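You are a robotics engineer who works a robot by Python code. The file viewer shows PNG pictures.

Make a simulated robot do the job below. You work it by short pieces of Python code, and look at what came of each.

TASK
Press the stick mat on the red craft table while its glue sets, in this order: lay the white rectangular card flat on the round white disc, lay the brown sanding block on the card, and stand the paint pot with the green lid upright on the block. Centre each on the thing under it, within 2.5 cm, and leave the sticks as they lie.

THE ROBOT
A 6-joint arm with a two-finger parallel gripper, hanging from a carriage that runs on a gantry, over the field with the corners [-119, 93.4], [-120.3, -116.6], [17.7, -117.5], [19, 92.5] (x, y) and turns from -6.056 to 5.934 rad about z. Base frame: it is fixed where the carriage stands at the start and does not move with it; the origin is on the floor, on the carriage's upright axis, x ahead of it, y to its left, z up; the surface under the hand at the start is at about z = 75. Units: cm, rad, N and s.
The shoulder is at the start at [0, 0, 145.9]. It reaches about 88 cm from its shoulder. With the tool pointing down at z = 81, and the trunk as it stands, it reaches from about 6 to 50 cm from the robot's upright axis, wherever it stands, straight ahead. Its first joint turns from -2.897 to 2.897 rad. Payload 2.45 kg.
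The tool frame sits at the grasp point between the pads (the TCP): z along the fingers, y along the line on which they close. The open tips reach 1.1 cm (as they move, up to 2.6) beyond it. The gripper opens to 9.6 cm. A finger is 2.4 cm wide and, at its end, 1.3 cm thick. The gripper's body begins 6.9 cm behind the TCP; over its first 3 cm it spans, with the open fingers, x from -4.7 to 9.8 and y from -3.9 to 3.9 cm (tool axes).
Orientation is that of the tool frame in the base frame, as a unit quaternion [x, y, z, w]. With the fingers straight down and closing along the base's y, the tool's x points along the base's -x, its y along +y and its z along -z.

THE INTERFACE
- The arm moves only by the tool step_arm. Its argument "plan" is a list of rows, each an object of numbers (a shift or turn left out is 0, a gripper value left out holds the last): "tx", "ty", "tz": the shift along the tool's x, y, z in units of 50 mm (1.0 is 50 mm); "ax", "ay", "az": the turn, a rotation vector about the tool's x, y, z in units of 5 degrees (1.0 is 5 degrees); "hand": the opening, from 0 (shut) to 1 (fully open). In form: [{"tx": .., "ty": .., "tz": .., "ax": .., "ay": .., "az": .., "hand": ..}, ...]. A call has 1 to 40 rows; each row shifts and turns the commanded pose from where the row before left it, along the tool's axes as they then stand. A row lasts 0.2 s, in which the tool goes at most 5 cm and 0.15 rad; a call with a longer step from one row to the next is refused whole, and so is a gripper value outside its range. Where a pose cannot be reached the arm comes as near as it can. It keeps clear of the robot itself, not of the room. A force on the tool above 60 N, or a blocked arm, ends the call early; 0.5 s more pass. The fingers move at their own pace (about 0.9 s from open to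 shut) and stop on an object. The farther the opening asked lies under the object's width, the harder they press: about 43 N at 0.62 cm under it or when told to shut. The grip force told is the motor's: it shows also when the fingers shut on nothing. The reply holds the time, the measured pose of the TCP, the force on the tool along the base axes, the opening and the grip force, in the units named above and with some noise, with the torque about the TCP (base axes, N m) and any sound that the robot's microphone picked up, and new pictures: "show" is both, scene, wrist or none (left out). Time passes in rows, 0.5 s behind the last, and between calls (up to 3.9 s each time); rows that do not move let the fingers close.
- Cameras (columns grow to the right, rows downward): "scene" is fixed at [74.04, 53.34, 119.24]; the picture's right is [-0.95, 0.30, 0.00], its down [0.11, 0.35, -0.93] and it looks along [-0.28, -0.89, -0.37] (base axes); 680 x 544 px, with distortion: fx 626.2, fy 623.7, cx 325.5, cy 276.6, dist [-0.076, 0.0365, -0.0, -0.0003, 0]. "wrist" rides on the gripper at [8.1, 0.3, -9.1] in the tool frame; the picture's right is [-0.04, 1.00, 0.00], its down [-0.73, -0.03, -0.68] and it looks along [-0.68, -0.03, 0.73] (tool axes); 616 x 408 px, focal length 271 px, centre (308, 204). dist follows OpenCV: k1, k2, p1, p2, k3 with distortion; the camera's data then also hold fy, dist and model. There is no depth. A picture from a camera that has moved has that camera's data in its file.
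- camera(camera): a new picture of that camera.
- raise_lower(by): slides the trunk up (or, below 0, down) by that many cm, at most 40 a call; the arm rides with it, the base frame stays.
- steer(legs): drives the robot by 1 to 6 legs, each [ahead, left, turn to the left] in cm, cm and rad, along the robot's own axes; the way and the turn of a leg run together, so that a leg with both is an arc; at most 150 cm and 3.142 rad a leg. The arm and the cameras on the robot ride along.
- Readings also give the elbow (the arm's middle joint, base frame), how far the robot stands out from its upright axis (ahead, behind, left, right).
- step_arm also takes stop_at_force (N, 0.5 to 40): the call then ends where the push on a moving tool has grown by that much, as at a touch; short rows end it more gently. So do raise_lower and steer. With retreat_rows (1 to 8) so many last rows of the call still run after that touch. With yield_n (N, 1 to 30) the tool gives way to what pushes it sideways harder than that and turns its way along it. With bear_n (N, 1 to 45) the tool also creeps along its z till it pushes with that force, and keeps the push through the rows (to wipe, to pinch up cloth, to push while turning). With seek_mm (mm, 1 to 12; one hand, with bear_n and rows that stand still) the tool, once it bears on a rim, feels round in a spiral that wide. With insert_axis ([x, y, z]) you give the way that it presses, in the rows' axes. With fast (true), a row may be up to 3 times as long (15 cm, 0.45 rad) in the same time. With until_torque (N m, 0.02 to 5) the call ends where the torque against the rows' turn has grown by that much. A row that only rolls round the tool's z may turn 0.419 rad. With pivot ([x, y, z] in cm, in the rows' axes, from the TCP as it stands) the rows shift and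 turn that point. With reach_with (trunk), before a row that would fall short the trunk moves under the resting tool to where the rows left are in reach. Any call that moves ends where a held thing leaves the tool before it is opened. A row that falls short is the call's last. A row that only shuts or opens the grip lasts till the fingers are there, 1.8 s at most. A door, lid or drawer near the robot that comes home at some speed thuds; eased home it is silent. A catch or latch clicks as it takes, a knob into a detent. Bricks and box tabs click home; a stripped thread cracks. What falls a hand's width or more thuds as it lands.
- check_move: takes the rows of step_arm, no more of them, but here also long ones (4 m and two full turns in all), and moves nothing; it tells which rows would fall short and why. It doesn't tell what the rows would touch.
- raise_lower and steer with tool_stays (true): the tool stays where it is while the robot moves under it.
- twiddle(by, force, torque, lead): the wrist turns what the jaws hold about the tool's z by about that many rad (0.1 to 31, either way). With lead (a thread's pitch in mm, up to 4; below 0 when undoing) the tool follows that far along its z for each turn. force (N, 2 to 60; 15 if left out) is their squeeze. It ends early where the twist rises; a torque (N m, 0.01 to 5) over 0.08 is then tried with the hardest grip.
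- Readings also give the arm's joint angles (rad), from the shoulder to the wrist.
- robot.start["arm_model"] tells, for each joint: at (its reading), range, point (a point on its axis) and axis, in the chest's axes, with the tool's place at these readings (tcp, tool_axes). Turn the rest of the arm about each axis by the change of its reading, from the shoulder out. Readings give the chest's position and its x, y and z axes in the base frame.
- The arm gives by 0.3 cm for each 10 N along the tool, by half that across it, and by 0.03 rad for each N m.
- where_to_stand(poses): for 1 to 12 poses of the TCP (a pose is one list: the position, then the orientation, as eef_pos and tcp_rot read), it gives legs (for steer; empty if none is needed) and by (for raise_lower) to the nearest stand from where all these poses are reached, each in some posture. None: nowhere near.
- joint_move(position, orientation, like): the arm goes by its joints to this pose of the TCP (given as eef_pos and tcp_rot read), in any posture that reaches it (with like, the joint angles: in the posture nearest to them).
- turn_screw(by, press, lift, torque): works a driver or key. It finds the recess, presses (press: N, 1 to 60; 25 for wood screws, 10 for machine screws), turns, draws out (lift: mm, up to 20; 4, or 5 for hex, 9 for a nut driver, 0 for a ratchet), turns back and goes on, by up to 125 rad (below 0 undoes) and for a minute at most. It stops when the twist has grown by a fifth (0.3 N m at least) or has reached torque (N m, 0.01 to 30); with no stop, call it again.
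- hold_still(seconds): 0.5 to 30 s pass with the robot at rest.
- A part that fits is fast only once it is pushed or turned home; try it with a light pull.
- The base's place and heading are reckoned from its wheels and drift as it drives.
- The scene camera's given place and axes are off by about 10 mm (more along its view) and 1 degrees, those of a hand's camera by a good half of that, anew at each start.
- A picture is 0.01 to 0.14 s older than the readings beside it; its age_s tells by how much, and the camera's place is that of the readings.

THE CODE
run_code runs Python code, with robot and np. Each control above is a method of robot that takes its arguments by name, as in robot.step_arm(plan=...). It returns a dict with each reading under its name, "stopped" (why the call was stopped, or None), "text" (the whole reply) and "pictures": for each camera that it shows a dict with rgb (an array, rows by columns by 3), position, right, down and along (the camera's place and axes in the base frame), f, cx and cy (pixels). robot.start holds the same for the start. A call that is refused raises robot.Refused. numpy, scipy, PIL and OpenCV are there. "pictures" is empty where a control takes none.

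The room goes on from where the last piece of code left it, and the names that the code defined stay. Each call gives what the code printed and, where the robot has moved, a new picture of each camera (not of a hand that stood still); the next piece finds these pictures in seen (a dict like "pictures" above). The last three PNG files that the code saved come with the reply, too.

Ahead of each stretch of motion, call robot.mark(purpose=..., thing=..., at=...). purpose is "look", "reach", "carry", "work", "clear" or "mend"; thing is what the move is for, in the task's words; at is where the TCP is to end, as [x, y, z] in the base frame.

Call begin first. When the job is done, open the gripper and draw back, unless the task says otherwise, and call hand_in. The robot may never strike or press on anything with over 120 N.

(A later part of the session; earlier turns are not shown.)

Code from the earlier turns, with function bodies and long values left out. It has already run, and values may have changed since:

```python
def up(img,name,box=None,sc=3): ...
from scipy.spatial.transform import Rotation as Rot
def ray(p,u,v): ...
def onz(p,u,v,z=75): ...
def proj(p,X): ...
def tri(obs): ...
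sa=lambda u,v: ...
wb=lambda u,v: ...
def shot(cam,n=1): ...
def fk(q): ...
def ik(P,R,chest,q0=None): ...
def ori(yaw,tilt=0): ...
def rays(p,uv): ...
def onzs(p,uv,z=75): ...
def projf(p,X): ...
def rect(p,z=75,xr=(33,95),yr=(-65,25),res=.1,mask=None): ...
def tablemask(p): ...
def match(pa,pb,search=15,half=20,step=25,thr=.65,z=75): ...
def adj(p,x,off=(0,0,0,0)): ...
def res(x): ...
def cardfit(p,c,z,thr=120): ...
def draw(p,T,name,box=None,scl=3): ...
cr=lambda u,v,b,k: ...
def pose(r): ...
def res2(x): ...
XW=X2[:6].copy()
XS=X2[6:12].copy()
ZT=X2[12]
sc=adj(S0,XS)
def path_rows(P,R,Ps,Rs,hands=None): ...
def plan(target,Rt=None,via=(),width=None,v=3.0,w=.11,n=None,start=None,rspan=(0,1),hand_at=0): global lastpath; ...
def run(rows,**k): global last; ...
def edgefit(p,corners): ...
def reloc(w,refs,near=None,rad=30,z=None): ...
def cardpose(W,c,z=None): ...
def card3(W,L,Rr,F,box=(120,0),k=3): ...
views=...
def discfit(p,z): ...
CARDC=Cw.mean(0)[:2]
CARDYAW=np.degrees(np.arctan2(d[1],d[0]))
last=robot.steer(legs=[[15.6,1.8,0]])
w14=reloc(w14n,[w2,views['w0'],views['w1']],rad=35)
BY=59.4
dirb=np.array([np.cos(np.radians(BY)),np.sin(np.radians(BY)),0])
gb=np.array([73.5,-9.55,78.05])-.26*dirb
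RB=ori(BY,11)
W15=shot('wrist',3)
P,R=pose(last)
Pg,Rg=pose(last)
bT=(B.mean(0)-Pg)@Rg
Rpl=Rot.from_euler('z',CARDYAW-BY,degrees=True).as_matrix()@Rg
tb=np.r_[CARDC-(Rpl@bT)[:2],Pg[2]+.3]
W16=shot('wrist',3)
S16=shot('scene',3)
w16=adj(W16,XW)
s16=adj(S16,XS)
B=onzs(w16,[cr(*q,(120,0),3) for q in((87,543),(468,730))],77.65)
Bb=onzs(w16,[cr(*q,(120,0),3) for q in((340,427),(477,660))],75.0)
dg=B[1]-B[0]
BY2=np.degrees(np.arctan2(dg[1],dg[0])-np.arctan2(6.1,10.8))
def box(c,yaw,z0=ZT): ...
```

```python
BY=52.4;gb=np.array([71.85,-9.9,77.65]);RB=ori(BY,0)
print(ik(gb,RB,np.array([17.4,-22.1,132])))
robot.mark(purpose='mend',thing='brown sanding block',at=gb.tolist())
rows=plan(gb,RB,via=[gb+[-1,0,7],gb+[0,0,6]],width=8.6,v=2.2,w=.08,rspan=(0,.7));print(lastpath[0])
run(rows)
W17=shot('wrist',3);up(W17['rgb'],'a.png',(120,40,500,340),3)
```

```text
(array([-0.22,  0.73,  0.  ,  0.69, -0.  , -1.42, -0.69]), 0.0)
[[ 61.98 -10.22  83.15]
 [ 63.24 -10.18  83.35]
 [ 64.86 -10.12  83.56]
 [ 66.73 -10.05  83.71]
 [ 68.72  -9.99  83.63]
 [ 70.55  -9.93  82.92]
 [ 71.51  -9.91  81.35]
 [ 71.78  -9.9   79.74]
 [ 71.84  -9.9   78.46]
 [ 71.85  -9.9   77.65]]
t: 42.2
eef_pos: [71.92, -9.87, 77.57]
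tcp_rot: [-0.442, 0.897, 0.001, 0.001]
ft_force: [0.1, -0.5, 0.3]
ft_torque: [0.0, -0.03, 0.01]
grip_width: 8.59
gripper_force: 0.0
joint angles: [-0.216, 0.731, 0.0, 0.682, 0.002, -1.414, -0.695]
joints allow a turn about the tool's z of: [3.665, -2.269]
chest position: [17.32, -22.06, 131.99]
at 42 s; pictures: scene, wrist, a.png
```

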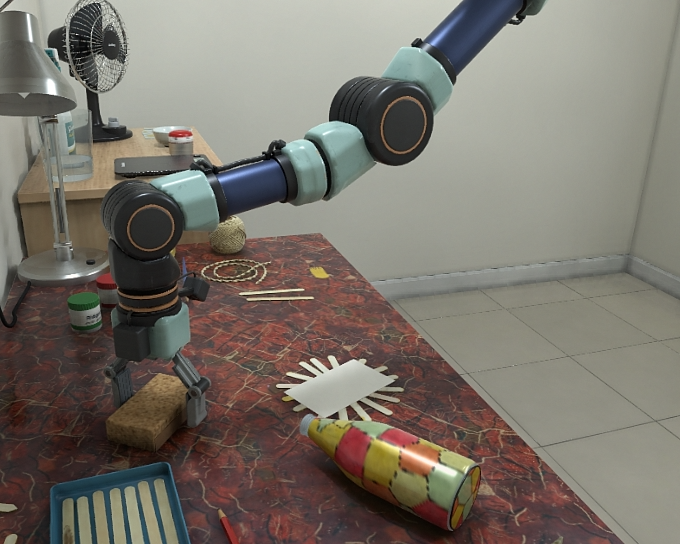

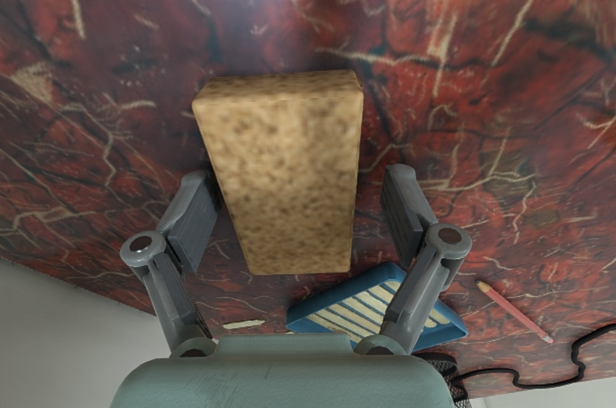

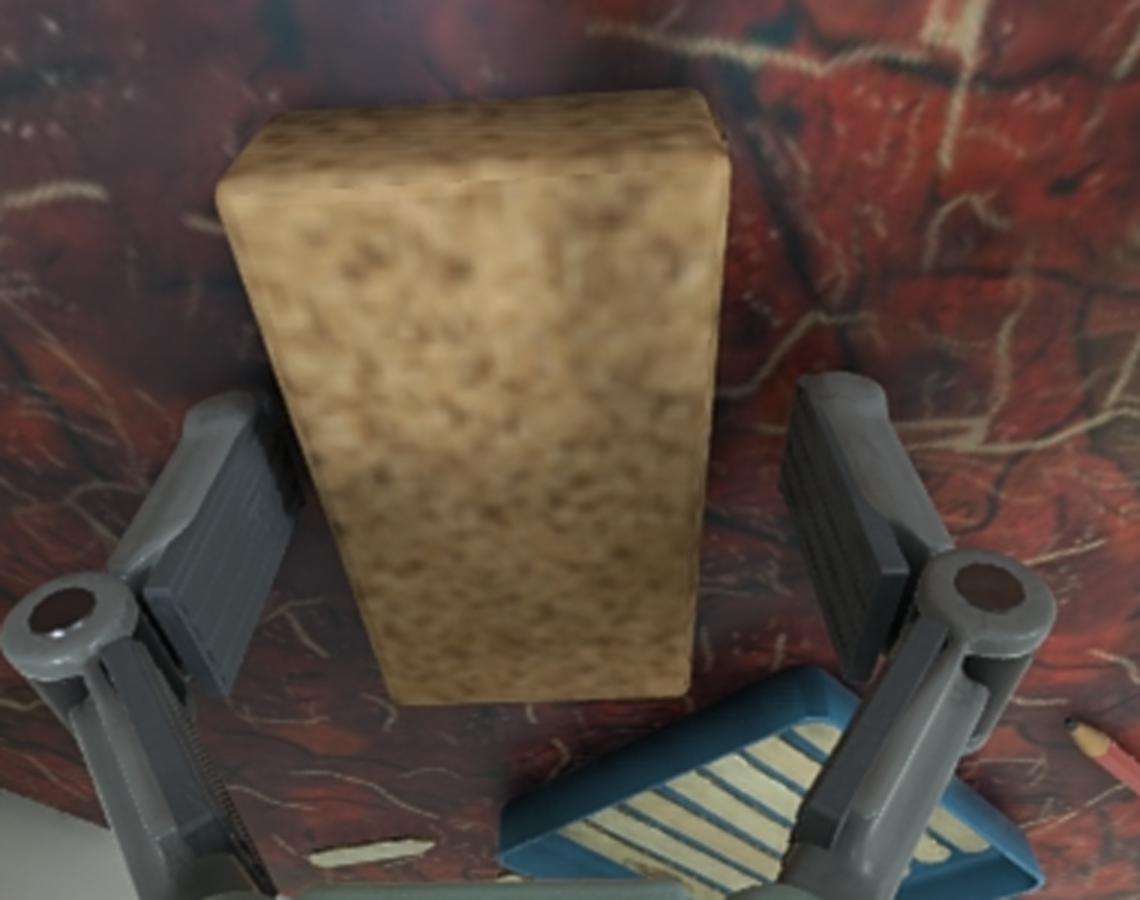

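```python
P,R=pose(last)
B=onzs(adj(W17,XW),[cr(*q,(120,40),3) for q in((214,187),(732,160),(690,695),(394,707))],77.65);print((B-P)@R)
off=((B.mean(0)-P)@R)[1]
run([{'ty':float(off/5),'hand':0},{},{},{}])
Pg,Rg=pose(last);W18=shot('wrist',3)
bT=(B.mean(0)-Pg)@Rg;bT[1]=0
Rpl=Rot.from_euler('z',CARDYAW-BY,degrees=True).as_matrix()@Rg
tb=np.r_[CARDC-(Rpl@bT)[:2],Pg[2]+.3];print(tb)
robot.mark(purpose='carry',thing='brown sanding block',at=tb.tolist())
run([{'tz':-.06},{'tz':-.12},{'tz':-.12}])
W19=shot('wrist',3)
up(np.hstack([W18['rgb'][50:330,130:470],W19['rgb'][50:330,130:470]]),'a.png',None,2)
```

```text
[[ 5.43 -3.24 -0.1 ]
 [ 5.49  2.76 -0.09]
 [-5.2   2.94 -0.06]
 [-5.39 -3.13 -0.07]]
t: 43.4
eef_pos: [72.17, -10.05, 77.76]
tcp_rot: [-0.442, 0.897, 0.002, 0.0]
ft_force: [0.6, -0.3, -1.5]
mean force: [0.22, -0.11, 0.0]
ft_torque: [0.02, 0.02, 0.01]
grip_width: 6.21
gripper_force: 42.4
joint angles: [-0.213, 0.74, 0.0, 0.667, 0.003, -1.408, -0.698]
joints allow a turn about the tool's z of: [3.665, -2.269]
chest position: [17.32, -22.06, 131.99]

[ 49.14 -10.59  78.06]
t: 44.3
eef_pos: [71.87, -9.93, 79.12]
tcp_rot: [-0.442, 0.897, 0.002, 0.0]
ft_force: [0.1, 0.4, -0.1]
ft_torque: [0.0, 0.02, 0.02]
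grip_width: 6.21
gripper_force: 42.6
joint angles: [-0.213, 0.709, 0.0, 0.78, 0.002, -1.487, -0.7]
joints allow a turn about the tool's z of: [3.665, -2.269]
chest position: [17.32, -22.06, 131.99]
at 44 s; pictures: scene, wrist, a.png
```

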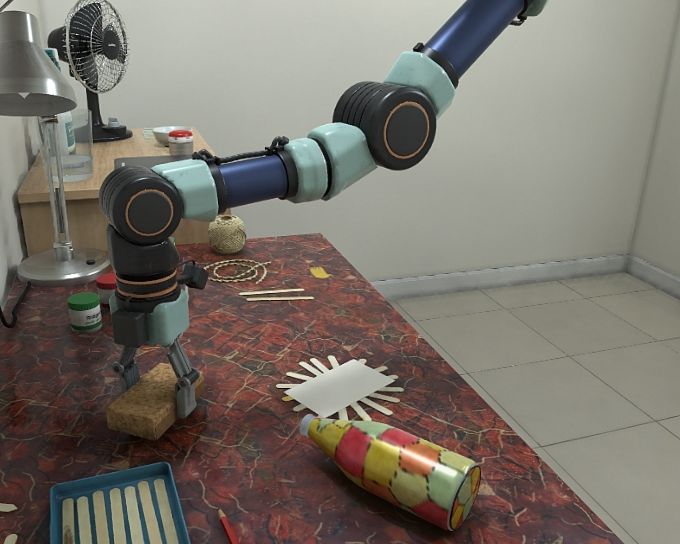

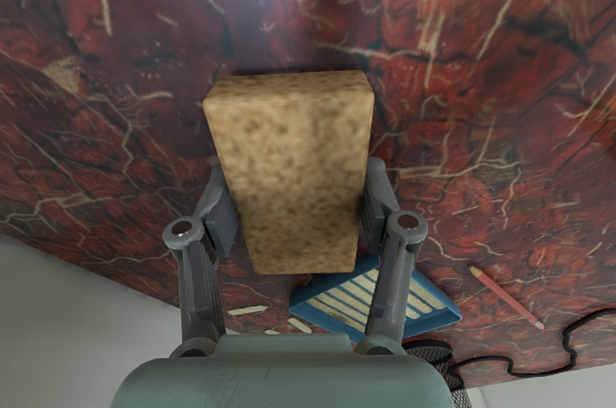

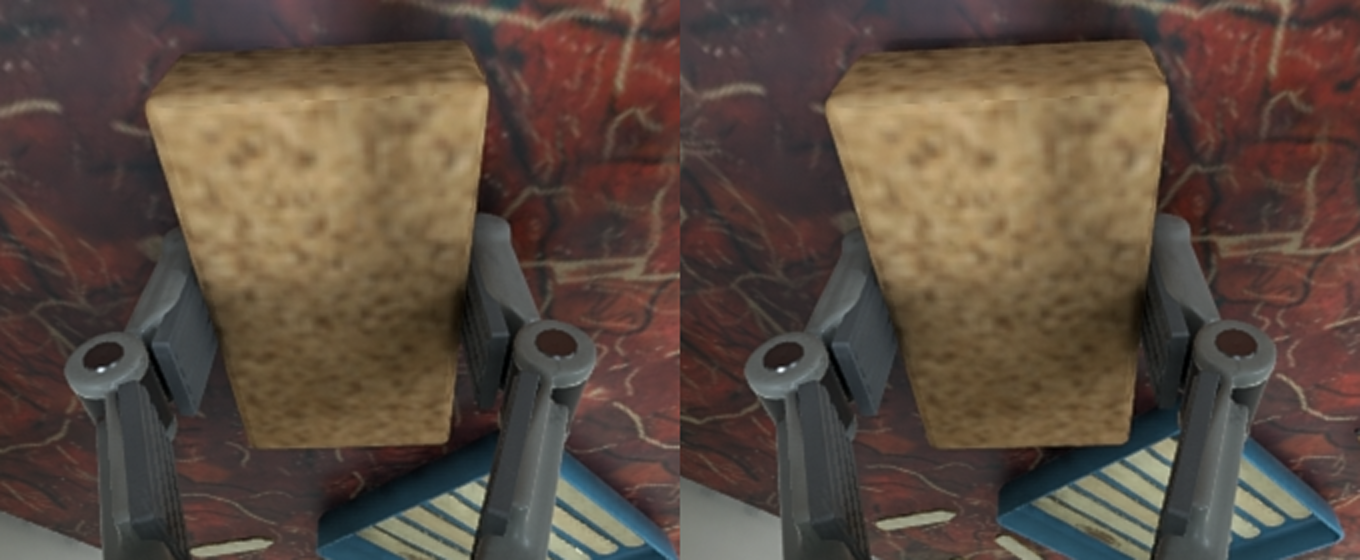

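```python
m_=tri([(sc,*sa(910,673)),(w14,*wb(1012,280))]);print('bottle mouth',m_)
assert m_[0][1]>-3
P,R=pose(last)
rows=plan(tb+[0,0,.9],Rpl,via=[P+[-2,0,2],tb+[1,0,3.2]],v=2.0,w=.06,rspan=(.05,.9));print(lastpath[0][::2])
run(rows)
W20=shot('wrist',3);S20=shot('scene',3);up(W20['rgb'],'a.png',(120,0,500,340),3);up(S20['rgb'],'b.png',(260,310,420,440),7)
```

```text
bottle mouth (array([56.94, -0.23, 78.08]), [0.14, 0.14])
[[ 71.29  -9.94  79.47]
 [ 69.13  -9.99  80.04]
 [ 66.02 -10.08  80.42]
 [ 62.37 -10.19  80.62]
 [ 58.53 -10.31  80.64]
 [ 54.87 -10.42  80.46]
 [ 51.77 -10.52  80.07]
 [ 49.63 -10.58  79.42]]
t: 47.9
eef_pos: [49.03, -10.8, 78.92]
tcp_rot: [-0.221, 0.975, 0.001, 0.0]
ft_force: [-0.1, 0.2, -0.3]
ft_torque: [-0.01, 0.02, -0.02]
grip_width: 6.21
gripper_force: 42.3
joint angles: [-0.337, -0.005, 0.0, 1.841, 0.003, -1.838, -0.103]
joints allow a turn about the tool's z of: [2.967, -2.793]
chest position: [17.31, -22.06, 131.99]
at 48 s; pictures: scene, wrist, a.png, b.png
```

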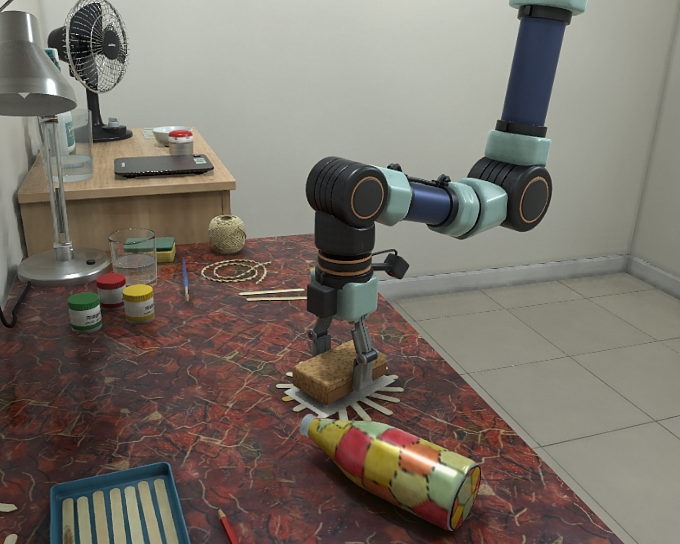

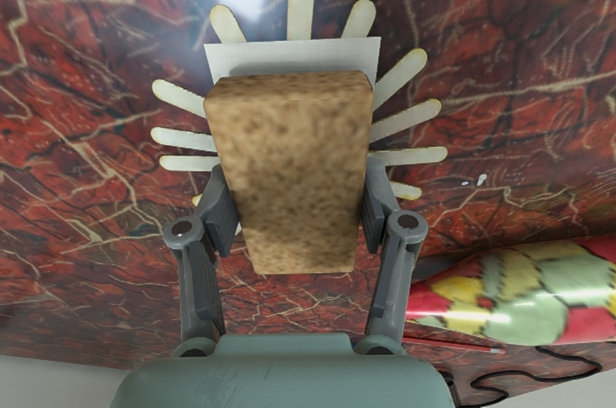

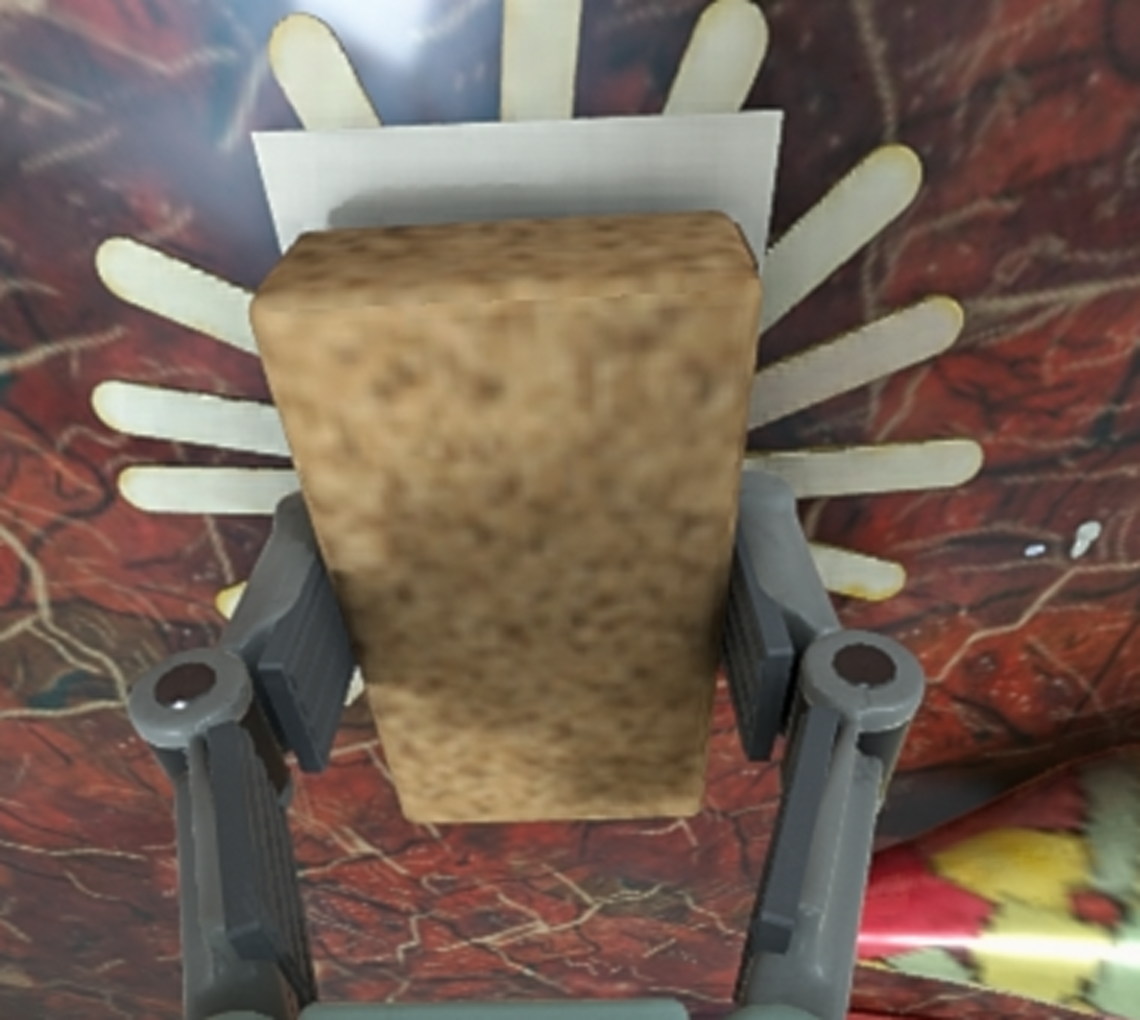

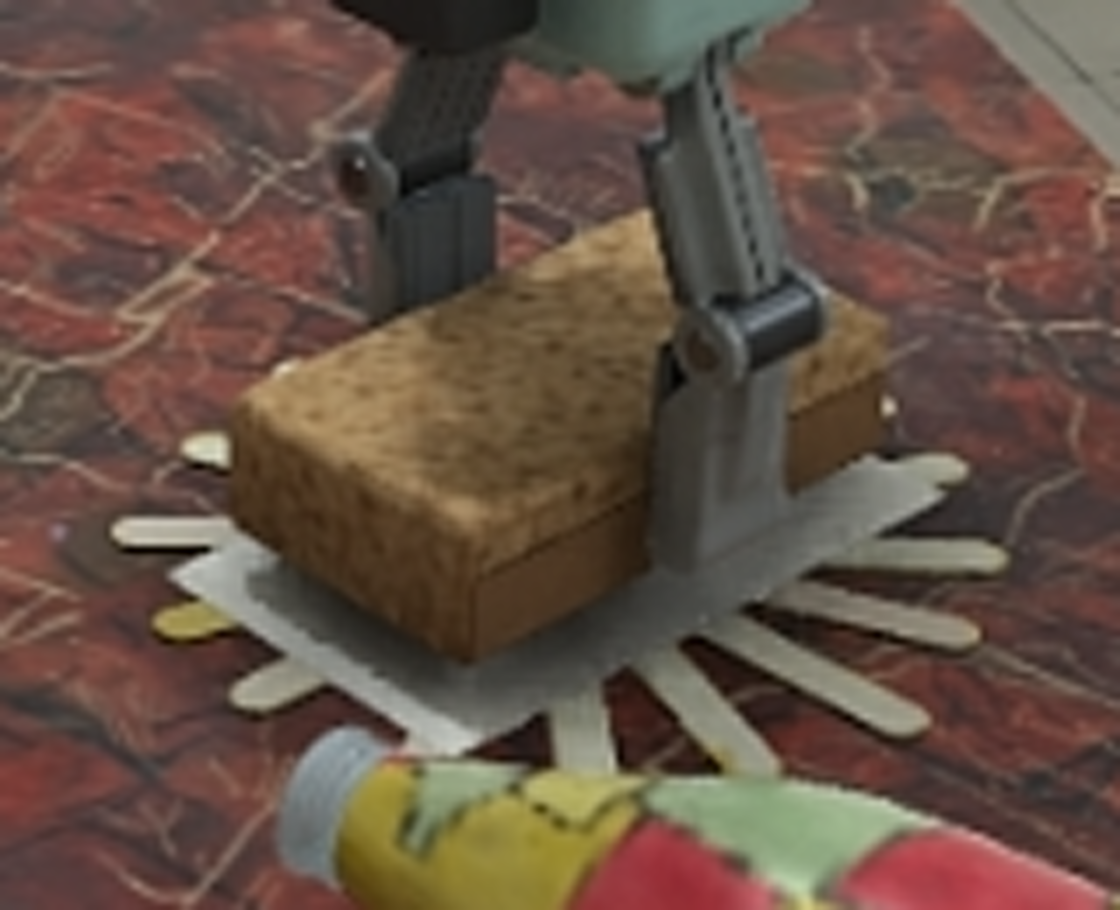

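```python
run([{'tz':.06,'ty':.015},{'tz':.05,'ty':.01},{'tz':.04}]+[{'tz':.022}]*8,stop_at_force=3)
assert last['stopped'] and 77.7<last['eef_pos'][2]<78.15
P,R=pose(last);Pblk=P.copy()
robot.mark(purpose='clear',thing='brown sanding block',at=[float(P[0]),float(P[1]),83])
run([{'hand':8.0/9.6}])
POT=np.array([80.3,-37.2]);RPOT=ori(6,25)
hov=np.r_[POT,79.3]-RPOT[:,2]*8
robot.mark(purpose='reach',thing='paint pot with the green lid',at=[79.8,-37.2,79])
rows=plan(hov,RPOT,via=[P+[0,0,4],P+[0,0,8],P+[1,-1,11],hov+[-5,2,3]],v=3.8,w=.1,rspan=(.06,.55))
q=None
for p_,r_ in zip(*lastpath):
    q,e=ik(p_,r_,np.array([17.3,-22.06,132]),q);print(p_,q[5].round(2),e);assert e<.05
print(robot.check_move(plan=rows)['text'])
run(rows)
W21=shot('wrist',3);S21=shot('scene',3);up(W21['rgb'],'a.png',None,2);up(S21['rgb'],'b.png',(260,310,420,440),7)
```

```text
t: 49.9
eef_pos: [49.03, -10.57, 77.96]
tcp_rot: [-0.221, 0.975, 0.001, 0.0]
ft_force: [-0.1, 0.1, 0.2]
ft_torque: [-0.02, -0.05, 0.0]
grip_width: 6.21
gripper_force: 42.7
joint angles: [-0.344, -0.009, 0.0, 1.815, 0.003, -1.806, -0.098]
joints allow a turn about the tool's z of: [2.967, -2.793]
chest position: [17.32, -22.06, 131.99]
stopped in row 7: the force on the tool changed by as much as was asked; the commanded pose now lies on the row's line, as far along as the tool got

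t: 50.4
eef_pos: [49.03, -10.57, 77.96]
tcp_rot: [-0.221, 0.975, 0.001, 0.0]
ft_force: [0.5, -0.3, -0.6]
mean force: [0.06, 0.14, 0.11]
ft_torque: [-0.01, -0.04, 0.02]
grip_width: 7.95
gripper_force: 0.0
joint angles: [-0.344, -0.009, 0.0, 1.815, 0.003, -1.806, -0.098]
joints allow a turn about the tool's z of: [2.967, -2.793]
chest position: [17.32, -22.06, 131.99]

[ 49.03 -10.57  79.27] -1.85 0.0
[ 49.13 -10.68  81.16] -1.9 0.0
[ 49.73 -11.31  83.39] -1.93 0.0
[ 51.2  -12.89  85.19] -1.93 0.0
[ 53.23 -15.03  86.37] -1.9 0.0
[ 55.53 -17.45  87.15] -1.84 0.0
[ 58.   -20.03  87.67] -1.77 0.0
[ 60.56 -22.66  88.01] -1.69 0.0
[ 63.15 -25.29  88.19] -1.63 0.0
[ 65.7  -27.84  88.25] -1.61 0.0
[ 68.16 -30.24  88.19] -1.58 0.0
[ 70.47 -32.42  88.04] -1.54 0.0
[ 72.57 -34.31  87.79] -1.5 0.0
[ 74.4  -35.85  87.45] -1.45 0.0
[ 75.88 -36.96  87.03] -1.41 0.0
[ 76.94 -37.55  86.55] -1.37 0.0
every row is in reach
t: 54.2
eef_pos: [76.8, -37.78, 86.84]
tcp_rot: [-0.051, 0.975, 0.011, 0.215]
ft_force: [0.4, -0.5, -0.4]
ft_torque: [-0.03, 0.01, -0.01]
grip_width: 7.95
gripper_force: 0.0
joint angles: [0.325, 0.579, 0.0, 1.194, 0.176, -1.375, -0.422]
joints allow a turn about the tool's z of: [3.316, -2.443]
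chest position: [17.31, -22.06, 131.99]
at 54 s; pictures: scene, wrist, a.png, b.png
```

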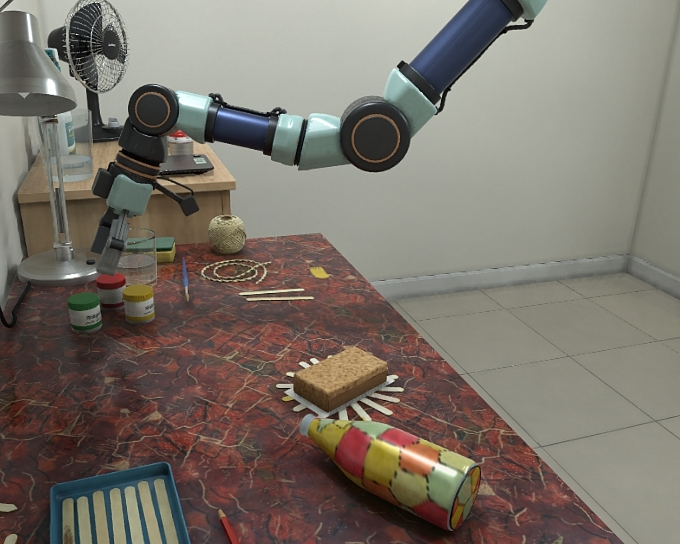

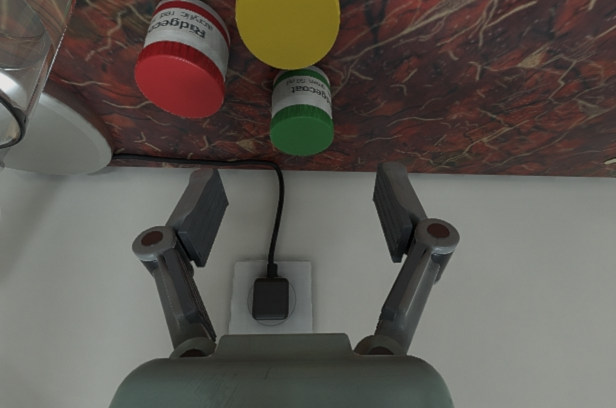

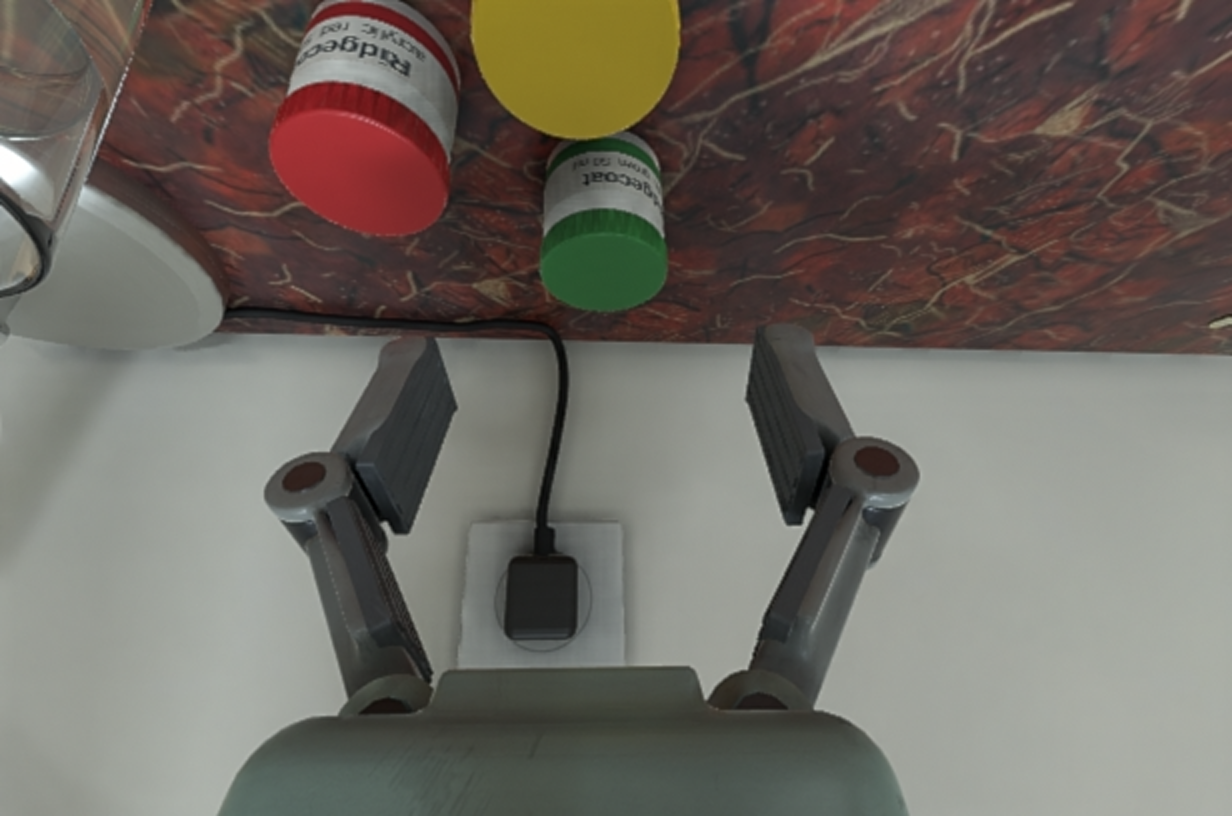

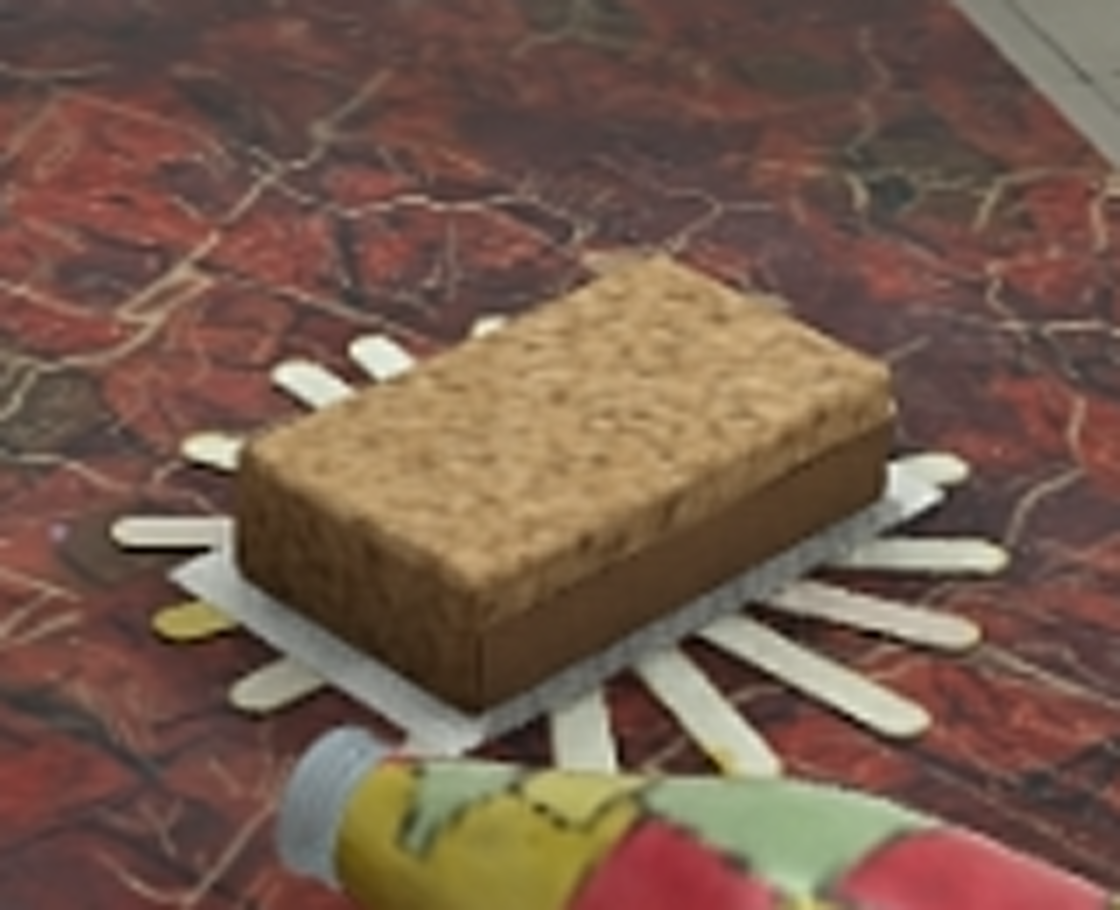

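```python
w21=adj(W21,XW)
G_,e=tri([(w21,*wb(604,272)),(sc,*sa(251,294)),(views['w1'],*wb(507,516))]);print(G_,e)
rim=onzs(w21,[wb(*q) for q in((540,268),(668,270),(604,311),(604,233))],G_[2]);print(rim,np.linalg.norm(rim[0]-rim[1]))
print('red',onzs(w21,[wb(360,176)],G_[2]),'yellow',onzs(w21,[wb(576,52)],G_[2]))
o_,r_=ray(sc,188,215);print('camera low point',o_+r_*(-38.9-o_[1])/r_[1],last['eef_pos'])
POT=np.array([(rim[2,0]+rim[3,0])/2,(rim[0,1]+rim[1,1])/2]);print(POT)
```

```text
[ 80.38 -37.25  79.75] [0.17, 0.07, 0.23]
[[ 80.49 -39.6   79.75]
 [ 80.39 -35.08  79.75]
 [ 83.11 -37.23  79.75]
 [ 78.59 -37.44  79.75]] 4.519544701810431
red [[ 76.61 -44.35  79.75]] yellow [[ 72.78 -38.32  79.75]]
camera low point [ 64.01 -38.9   90.91] [76.8, -37.78, 86.84]
[ 80.85 -37.34]
at 54 s; pictures: none, as the robot has not moved
```

```python
POT=np.array([80.68,-37.3]);gp=np.array([80.5,-37.32,78.6])
rows=plan(gp,RPOT,width=7.0,v=1.9)
print(robot.check_move(plan=rows)['text'],ik(gp,RPOT,np.array([17.3,-22.06,132])))
run(rows)
W22=shot('wrist',3);S22=shot('scene',3);up(W22['rgb'],'a.png',(120,0,500,340),3);up(S22['rgb'],'b.png',(40,200,230,350),6)
```

```text
every row is in reach (array([ 0.29,  0.79,  0.  ,  0.53,  0.21, -0.93, -0.49]), 0.0)
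t: 55.9
eef_pos: [80.73, -37.21, 78.32]
tcp_rot: [-0.051, 0.975, 0.011, 0.215]
ft_force: [-0.1, -0.7, -0.2]
ft_torque: [0.03, 0.02, 0.01]
grip_width: 6.98
gripper_force: 0.0
joint angles: [0.295, 0.822, 0.0, 0.459, 0.211, -0.885, -0.496]
joints allow a turn about the tool's z of: [3.491, -2.443]
chest position: [17.34, -22.07, 131.99]
at 56 s; pictures: scene, wrist, a.png, b.png
```

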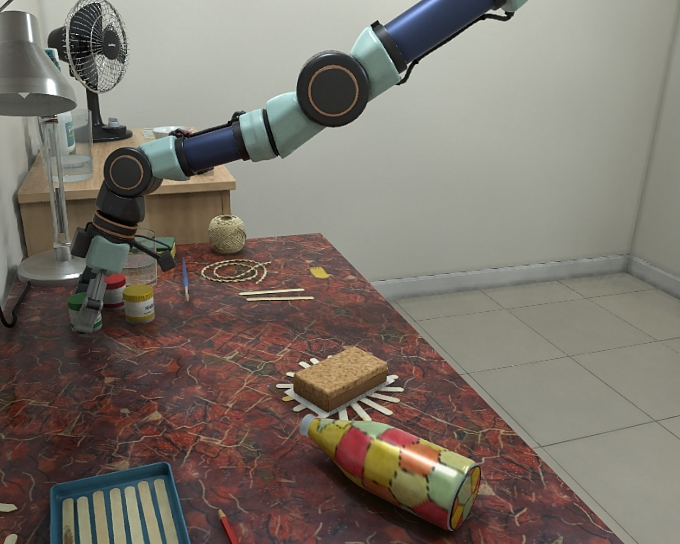

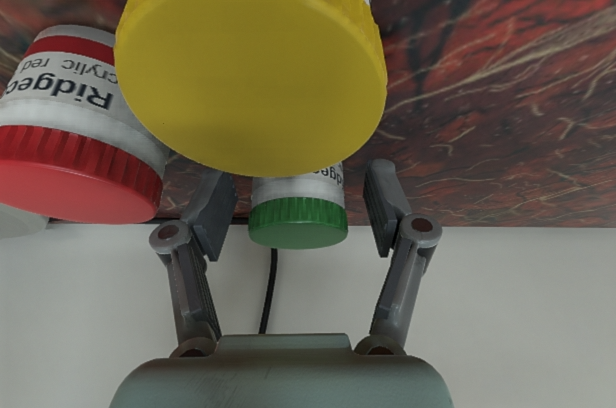

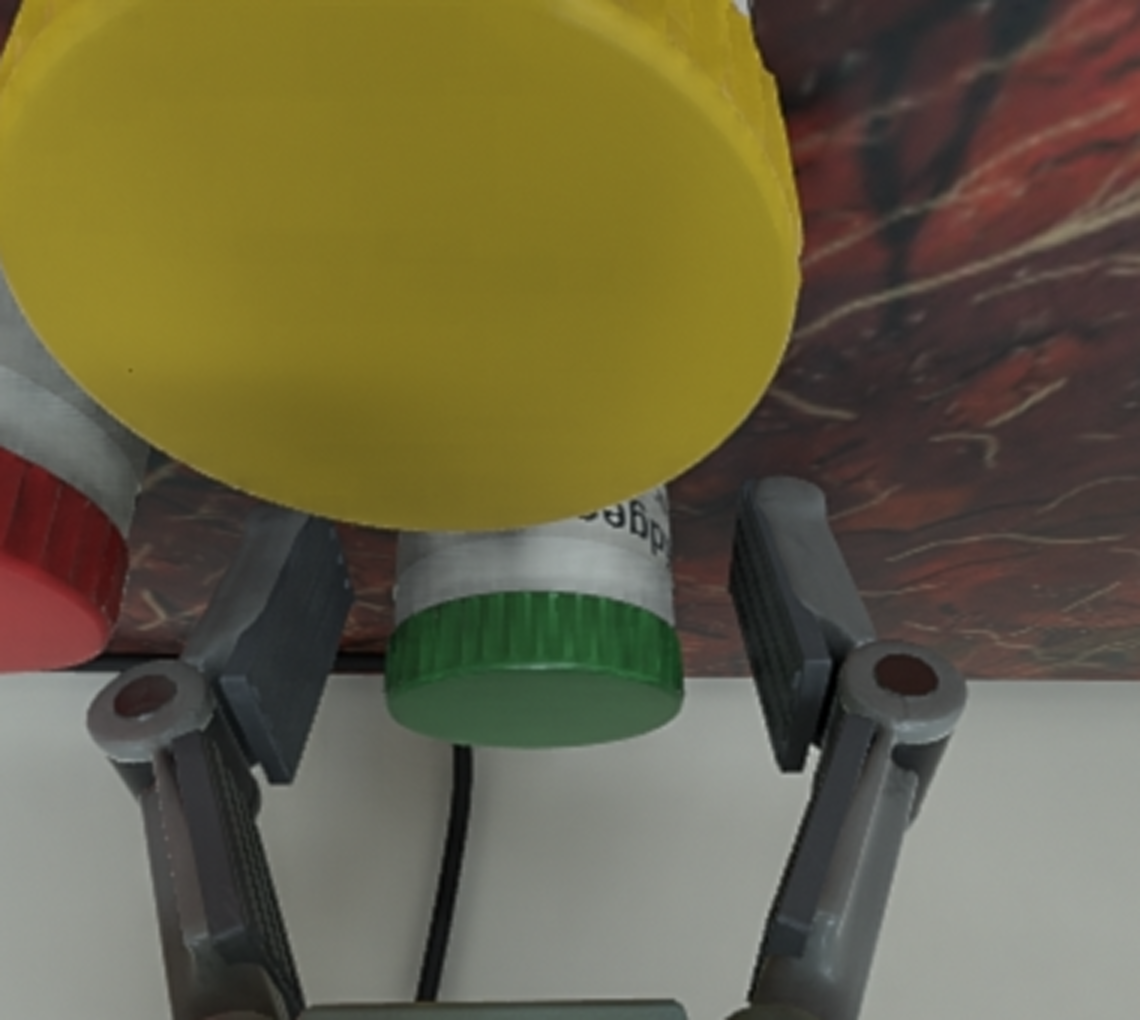

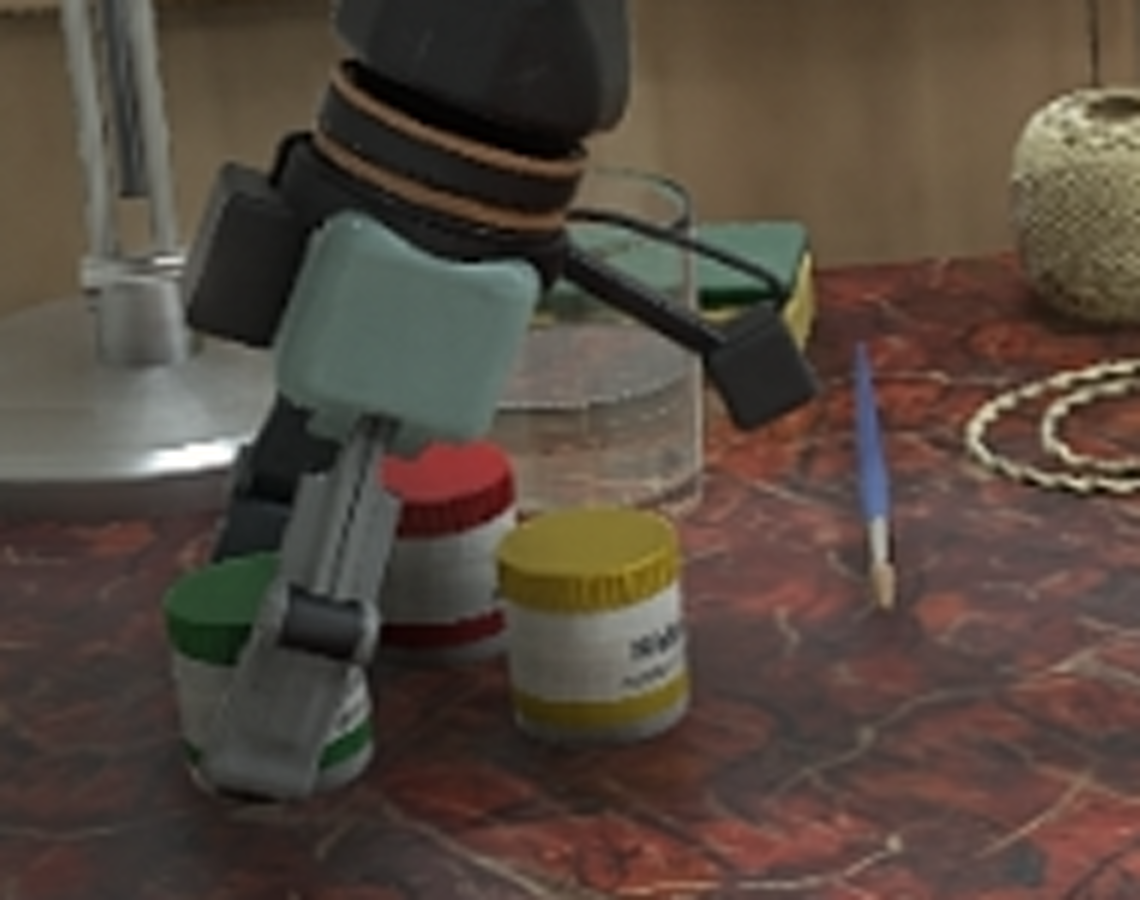

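```python
run([{'hand':0},{},{}])
assert 4<last['grip_width']<5
Pg,Rg=pose(last);W23=shot('wrist',3)
s21=adj(S21,XS)
Bt=onzs(s21,[cr(*q,(260,310),7) for q in((240,447),(662,252),(893,372),(478,592))],77.95);print('block top',Bt.mean(0))
robot.mark(purpose='carry',thing='paint pot with the green lid',at=[49.0,-10.6,float(Pg[2]+3.05)])
run(plan(Pg+[0,0,1.6],Rg,n=3))
W24=shot('wrist',3);S24=shot('scene',3)
up(np.hstack([W23['rgb'][100:300,180:420],W24['rgb'][100:300,180:420]]),'a.png',None,3);up(S24['rgb'],'b.png',(40,200,230,350),5)
```

```text
t: 57.3
eef_pos: [80.68, -37.19, 78.28]
tcp_rot: [-0.051, 0.975, 0.011, 0.215]
ft_force: [-0.5, -1.1, -0.1]
mean force: [-0.1, 0.06, 0.12]
ft_torque: [0.0, 0.01, -0.02]
grip_width: 4.39
gripper_force: 42.4
joint angles: [0.295, 0.82, 0.0, 0.461, 0.211, -0.887, -0.496]
joints allow a turn about the tool's z of: [3.491, -2.443]
chest position: [17.32, -22.06, 131.99]

block top [ 49.05 -10.39  77.95]
t: 58.6
eef_pos: [80.71, -37.17, 79.95]
tcp_rot: [-0.051, 0.975, 0.011, 0.215]
ft_force: [0.7, 0.5, -0.6]
ft_torque: [0.0, 0.05, -0.01]
grip_width: 4.39
gripper_force: 42.5
joint angles: [0.293, 0.764, 0.0, 0.632, 0.192, -0.998, -0.464]
joints allow a turn about the tool's z of: [3.491, -2.443]
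chest position: [17.32, -22.06, 131.99]
at 59 s; pictures: scene, wrist, a.png, b.png
```

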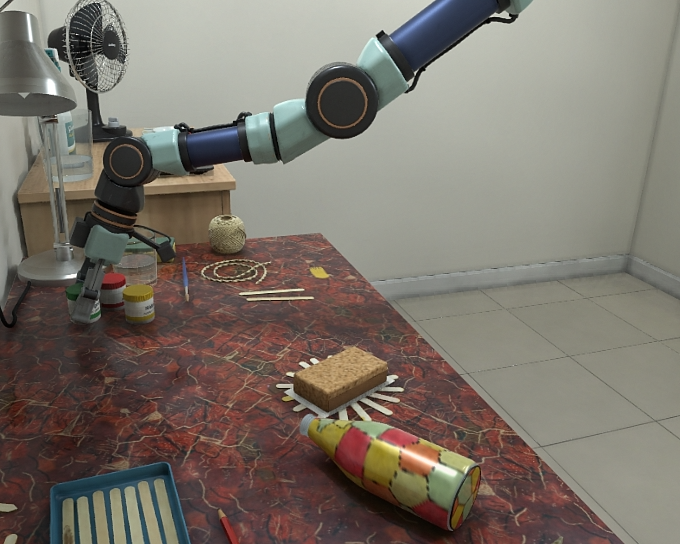

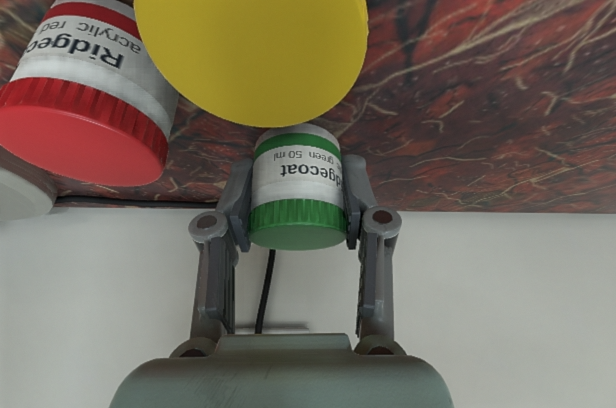

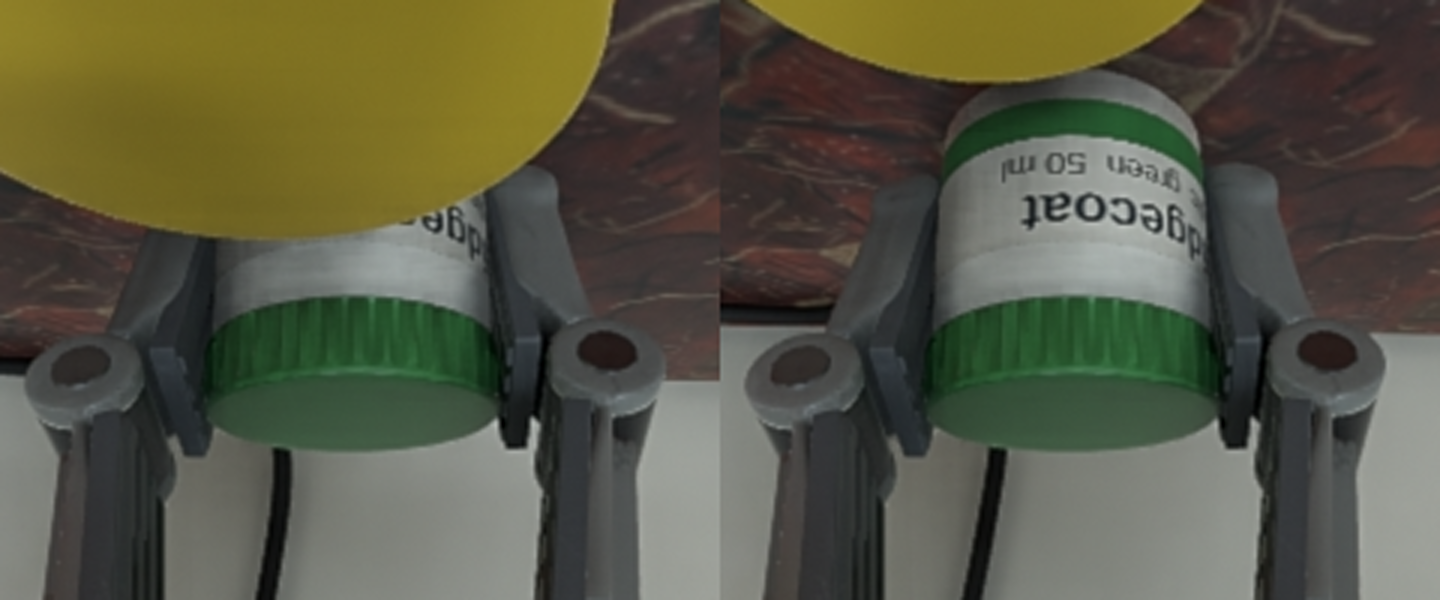

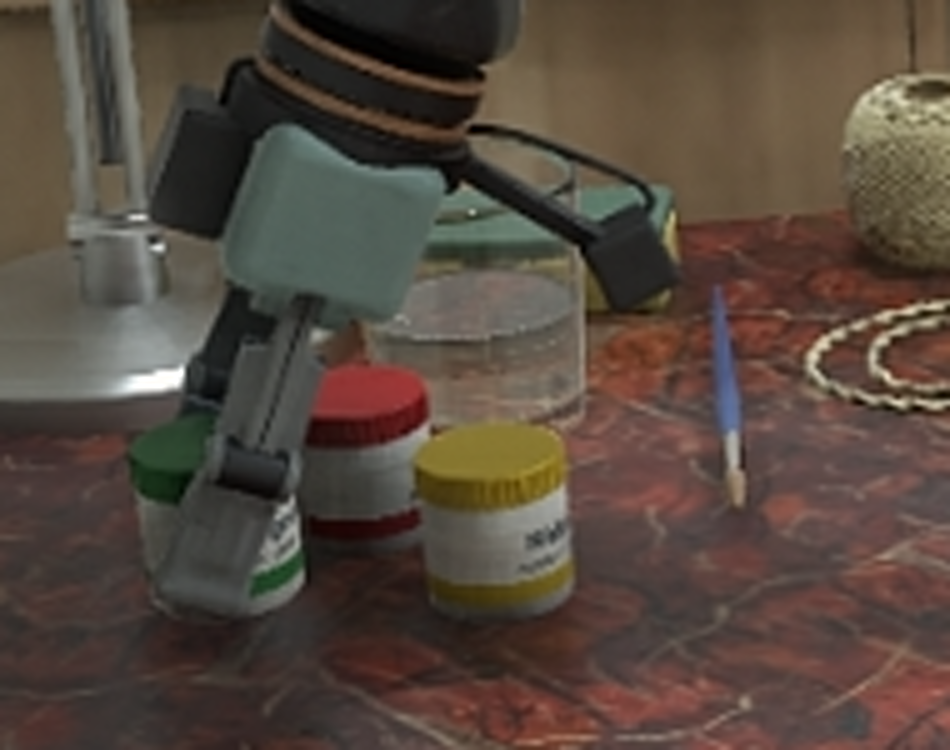

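```python
P,R=pose(last);tpot=np.array([49.05,-10.55,Pg[2]+3.05])
rows=plan(tpot+[0,0,1.1],Rg,via=[P+[0,1,5.5],P+[-8,10,5],tpot+[1,-1,4.5]],v=2.8)
for p_ in lastpath[0]:
    dy=np.linalg.norm(p_[:2]-[72.8,-38.3]);assert dy>7 or p_[2]>83.8,(p_,dy)
print(lastpath[0][::2],robot.check_move(plan=rows)['text'])
run(rows)
W25=shot('wrist',3);S25=shot('scene',3);up(W25['rgb'],'a.png',(120,0,500,340),3);up(S25['rgb'],'b.png',(260,290,420,440),7)
```

```text
Traceback (most recent call last):
  File "code38", line 4, in <module>
    dy=np.linalg.norm(p_[:2]-[72.8,-38.3]);assert dy>7 or p_[2]>83.8,(p_,dy)
                                                  ^^^^^^^^^^^^^^^^^^
AssertionError: (array([ 78.17, -34.04,  83.35]), np.float64(6.856036723646014))
at 59 s; pictures: none, as the robot has not moved
```

```python
rows=plan(tpot+[0,0,1.1],Rg,via=[P+[0,2.5,6],P+[-7,11,5],tpot+[1,-1,4.5]],v=2.8)
for p_ in lastpath[0]:
    dy=np.linalg.norm(p_[:2]-[72.8,-38.3]);assert dy>7 or p_[2]>83.8,(p_,dy)
print(lastpath[0][::2],robot.check_move(plan=rows)['text'])
run(rows)
W25=shot('wrist',3);S25=shot('scene',3);up(W25['rgb'],'a.png',(120,0,500,340),3);up(S25['rgb'],'b.png',(260,290,420,440),7)
```

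```text
[[ 80.65 -36.76  80.77]
 [ 79.7  -34.93  82.68]
 [ 77.29 -32.09  83.95]
 [ 73.87 -28.84  84.6 ]
 [ 69.83 -25.45  84.91]
 [ 65.47 -22.08  84.98]
 [ 61.09 -18.87  84.87]
 [ 56.95 -15.96  84.61]
 [ 53.34 -13.5   84.18]
 [ 50.54 -11.61  83.52]
 [ 49.05 -10.55  82.43]] every row is in reach
t: 63.2
eef_pos: [49.1, -10.3, 82.34]
tcp_rot: [-0.051, 0.975, 0.011, 0.215]
ft_force: [0.2, -0.7, -1.0]
ft_torque: [0.01, 0.0, -0.01]
grip_width: 4.39
gripper_force: 42.3
joint angles: [-0.442, -0.25, 0.0, 2.129, -0.143, -1.468, 0.326]
joints allow a turn about the tool's z of: [2.618, -3.316]
chest position: [17.32, -22.06, 131.99]
at 63 s; pictures: scene, wrist, a.png, b.png
```

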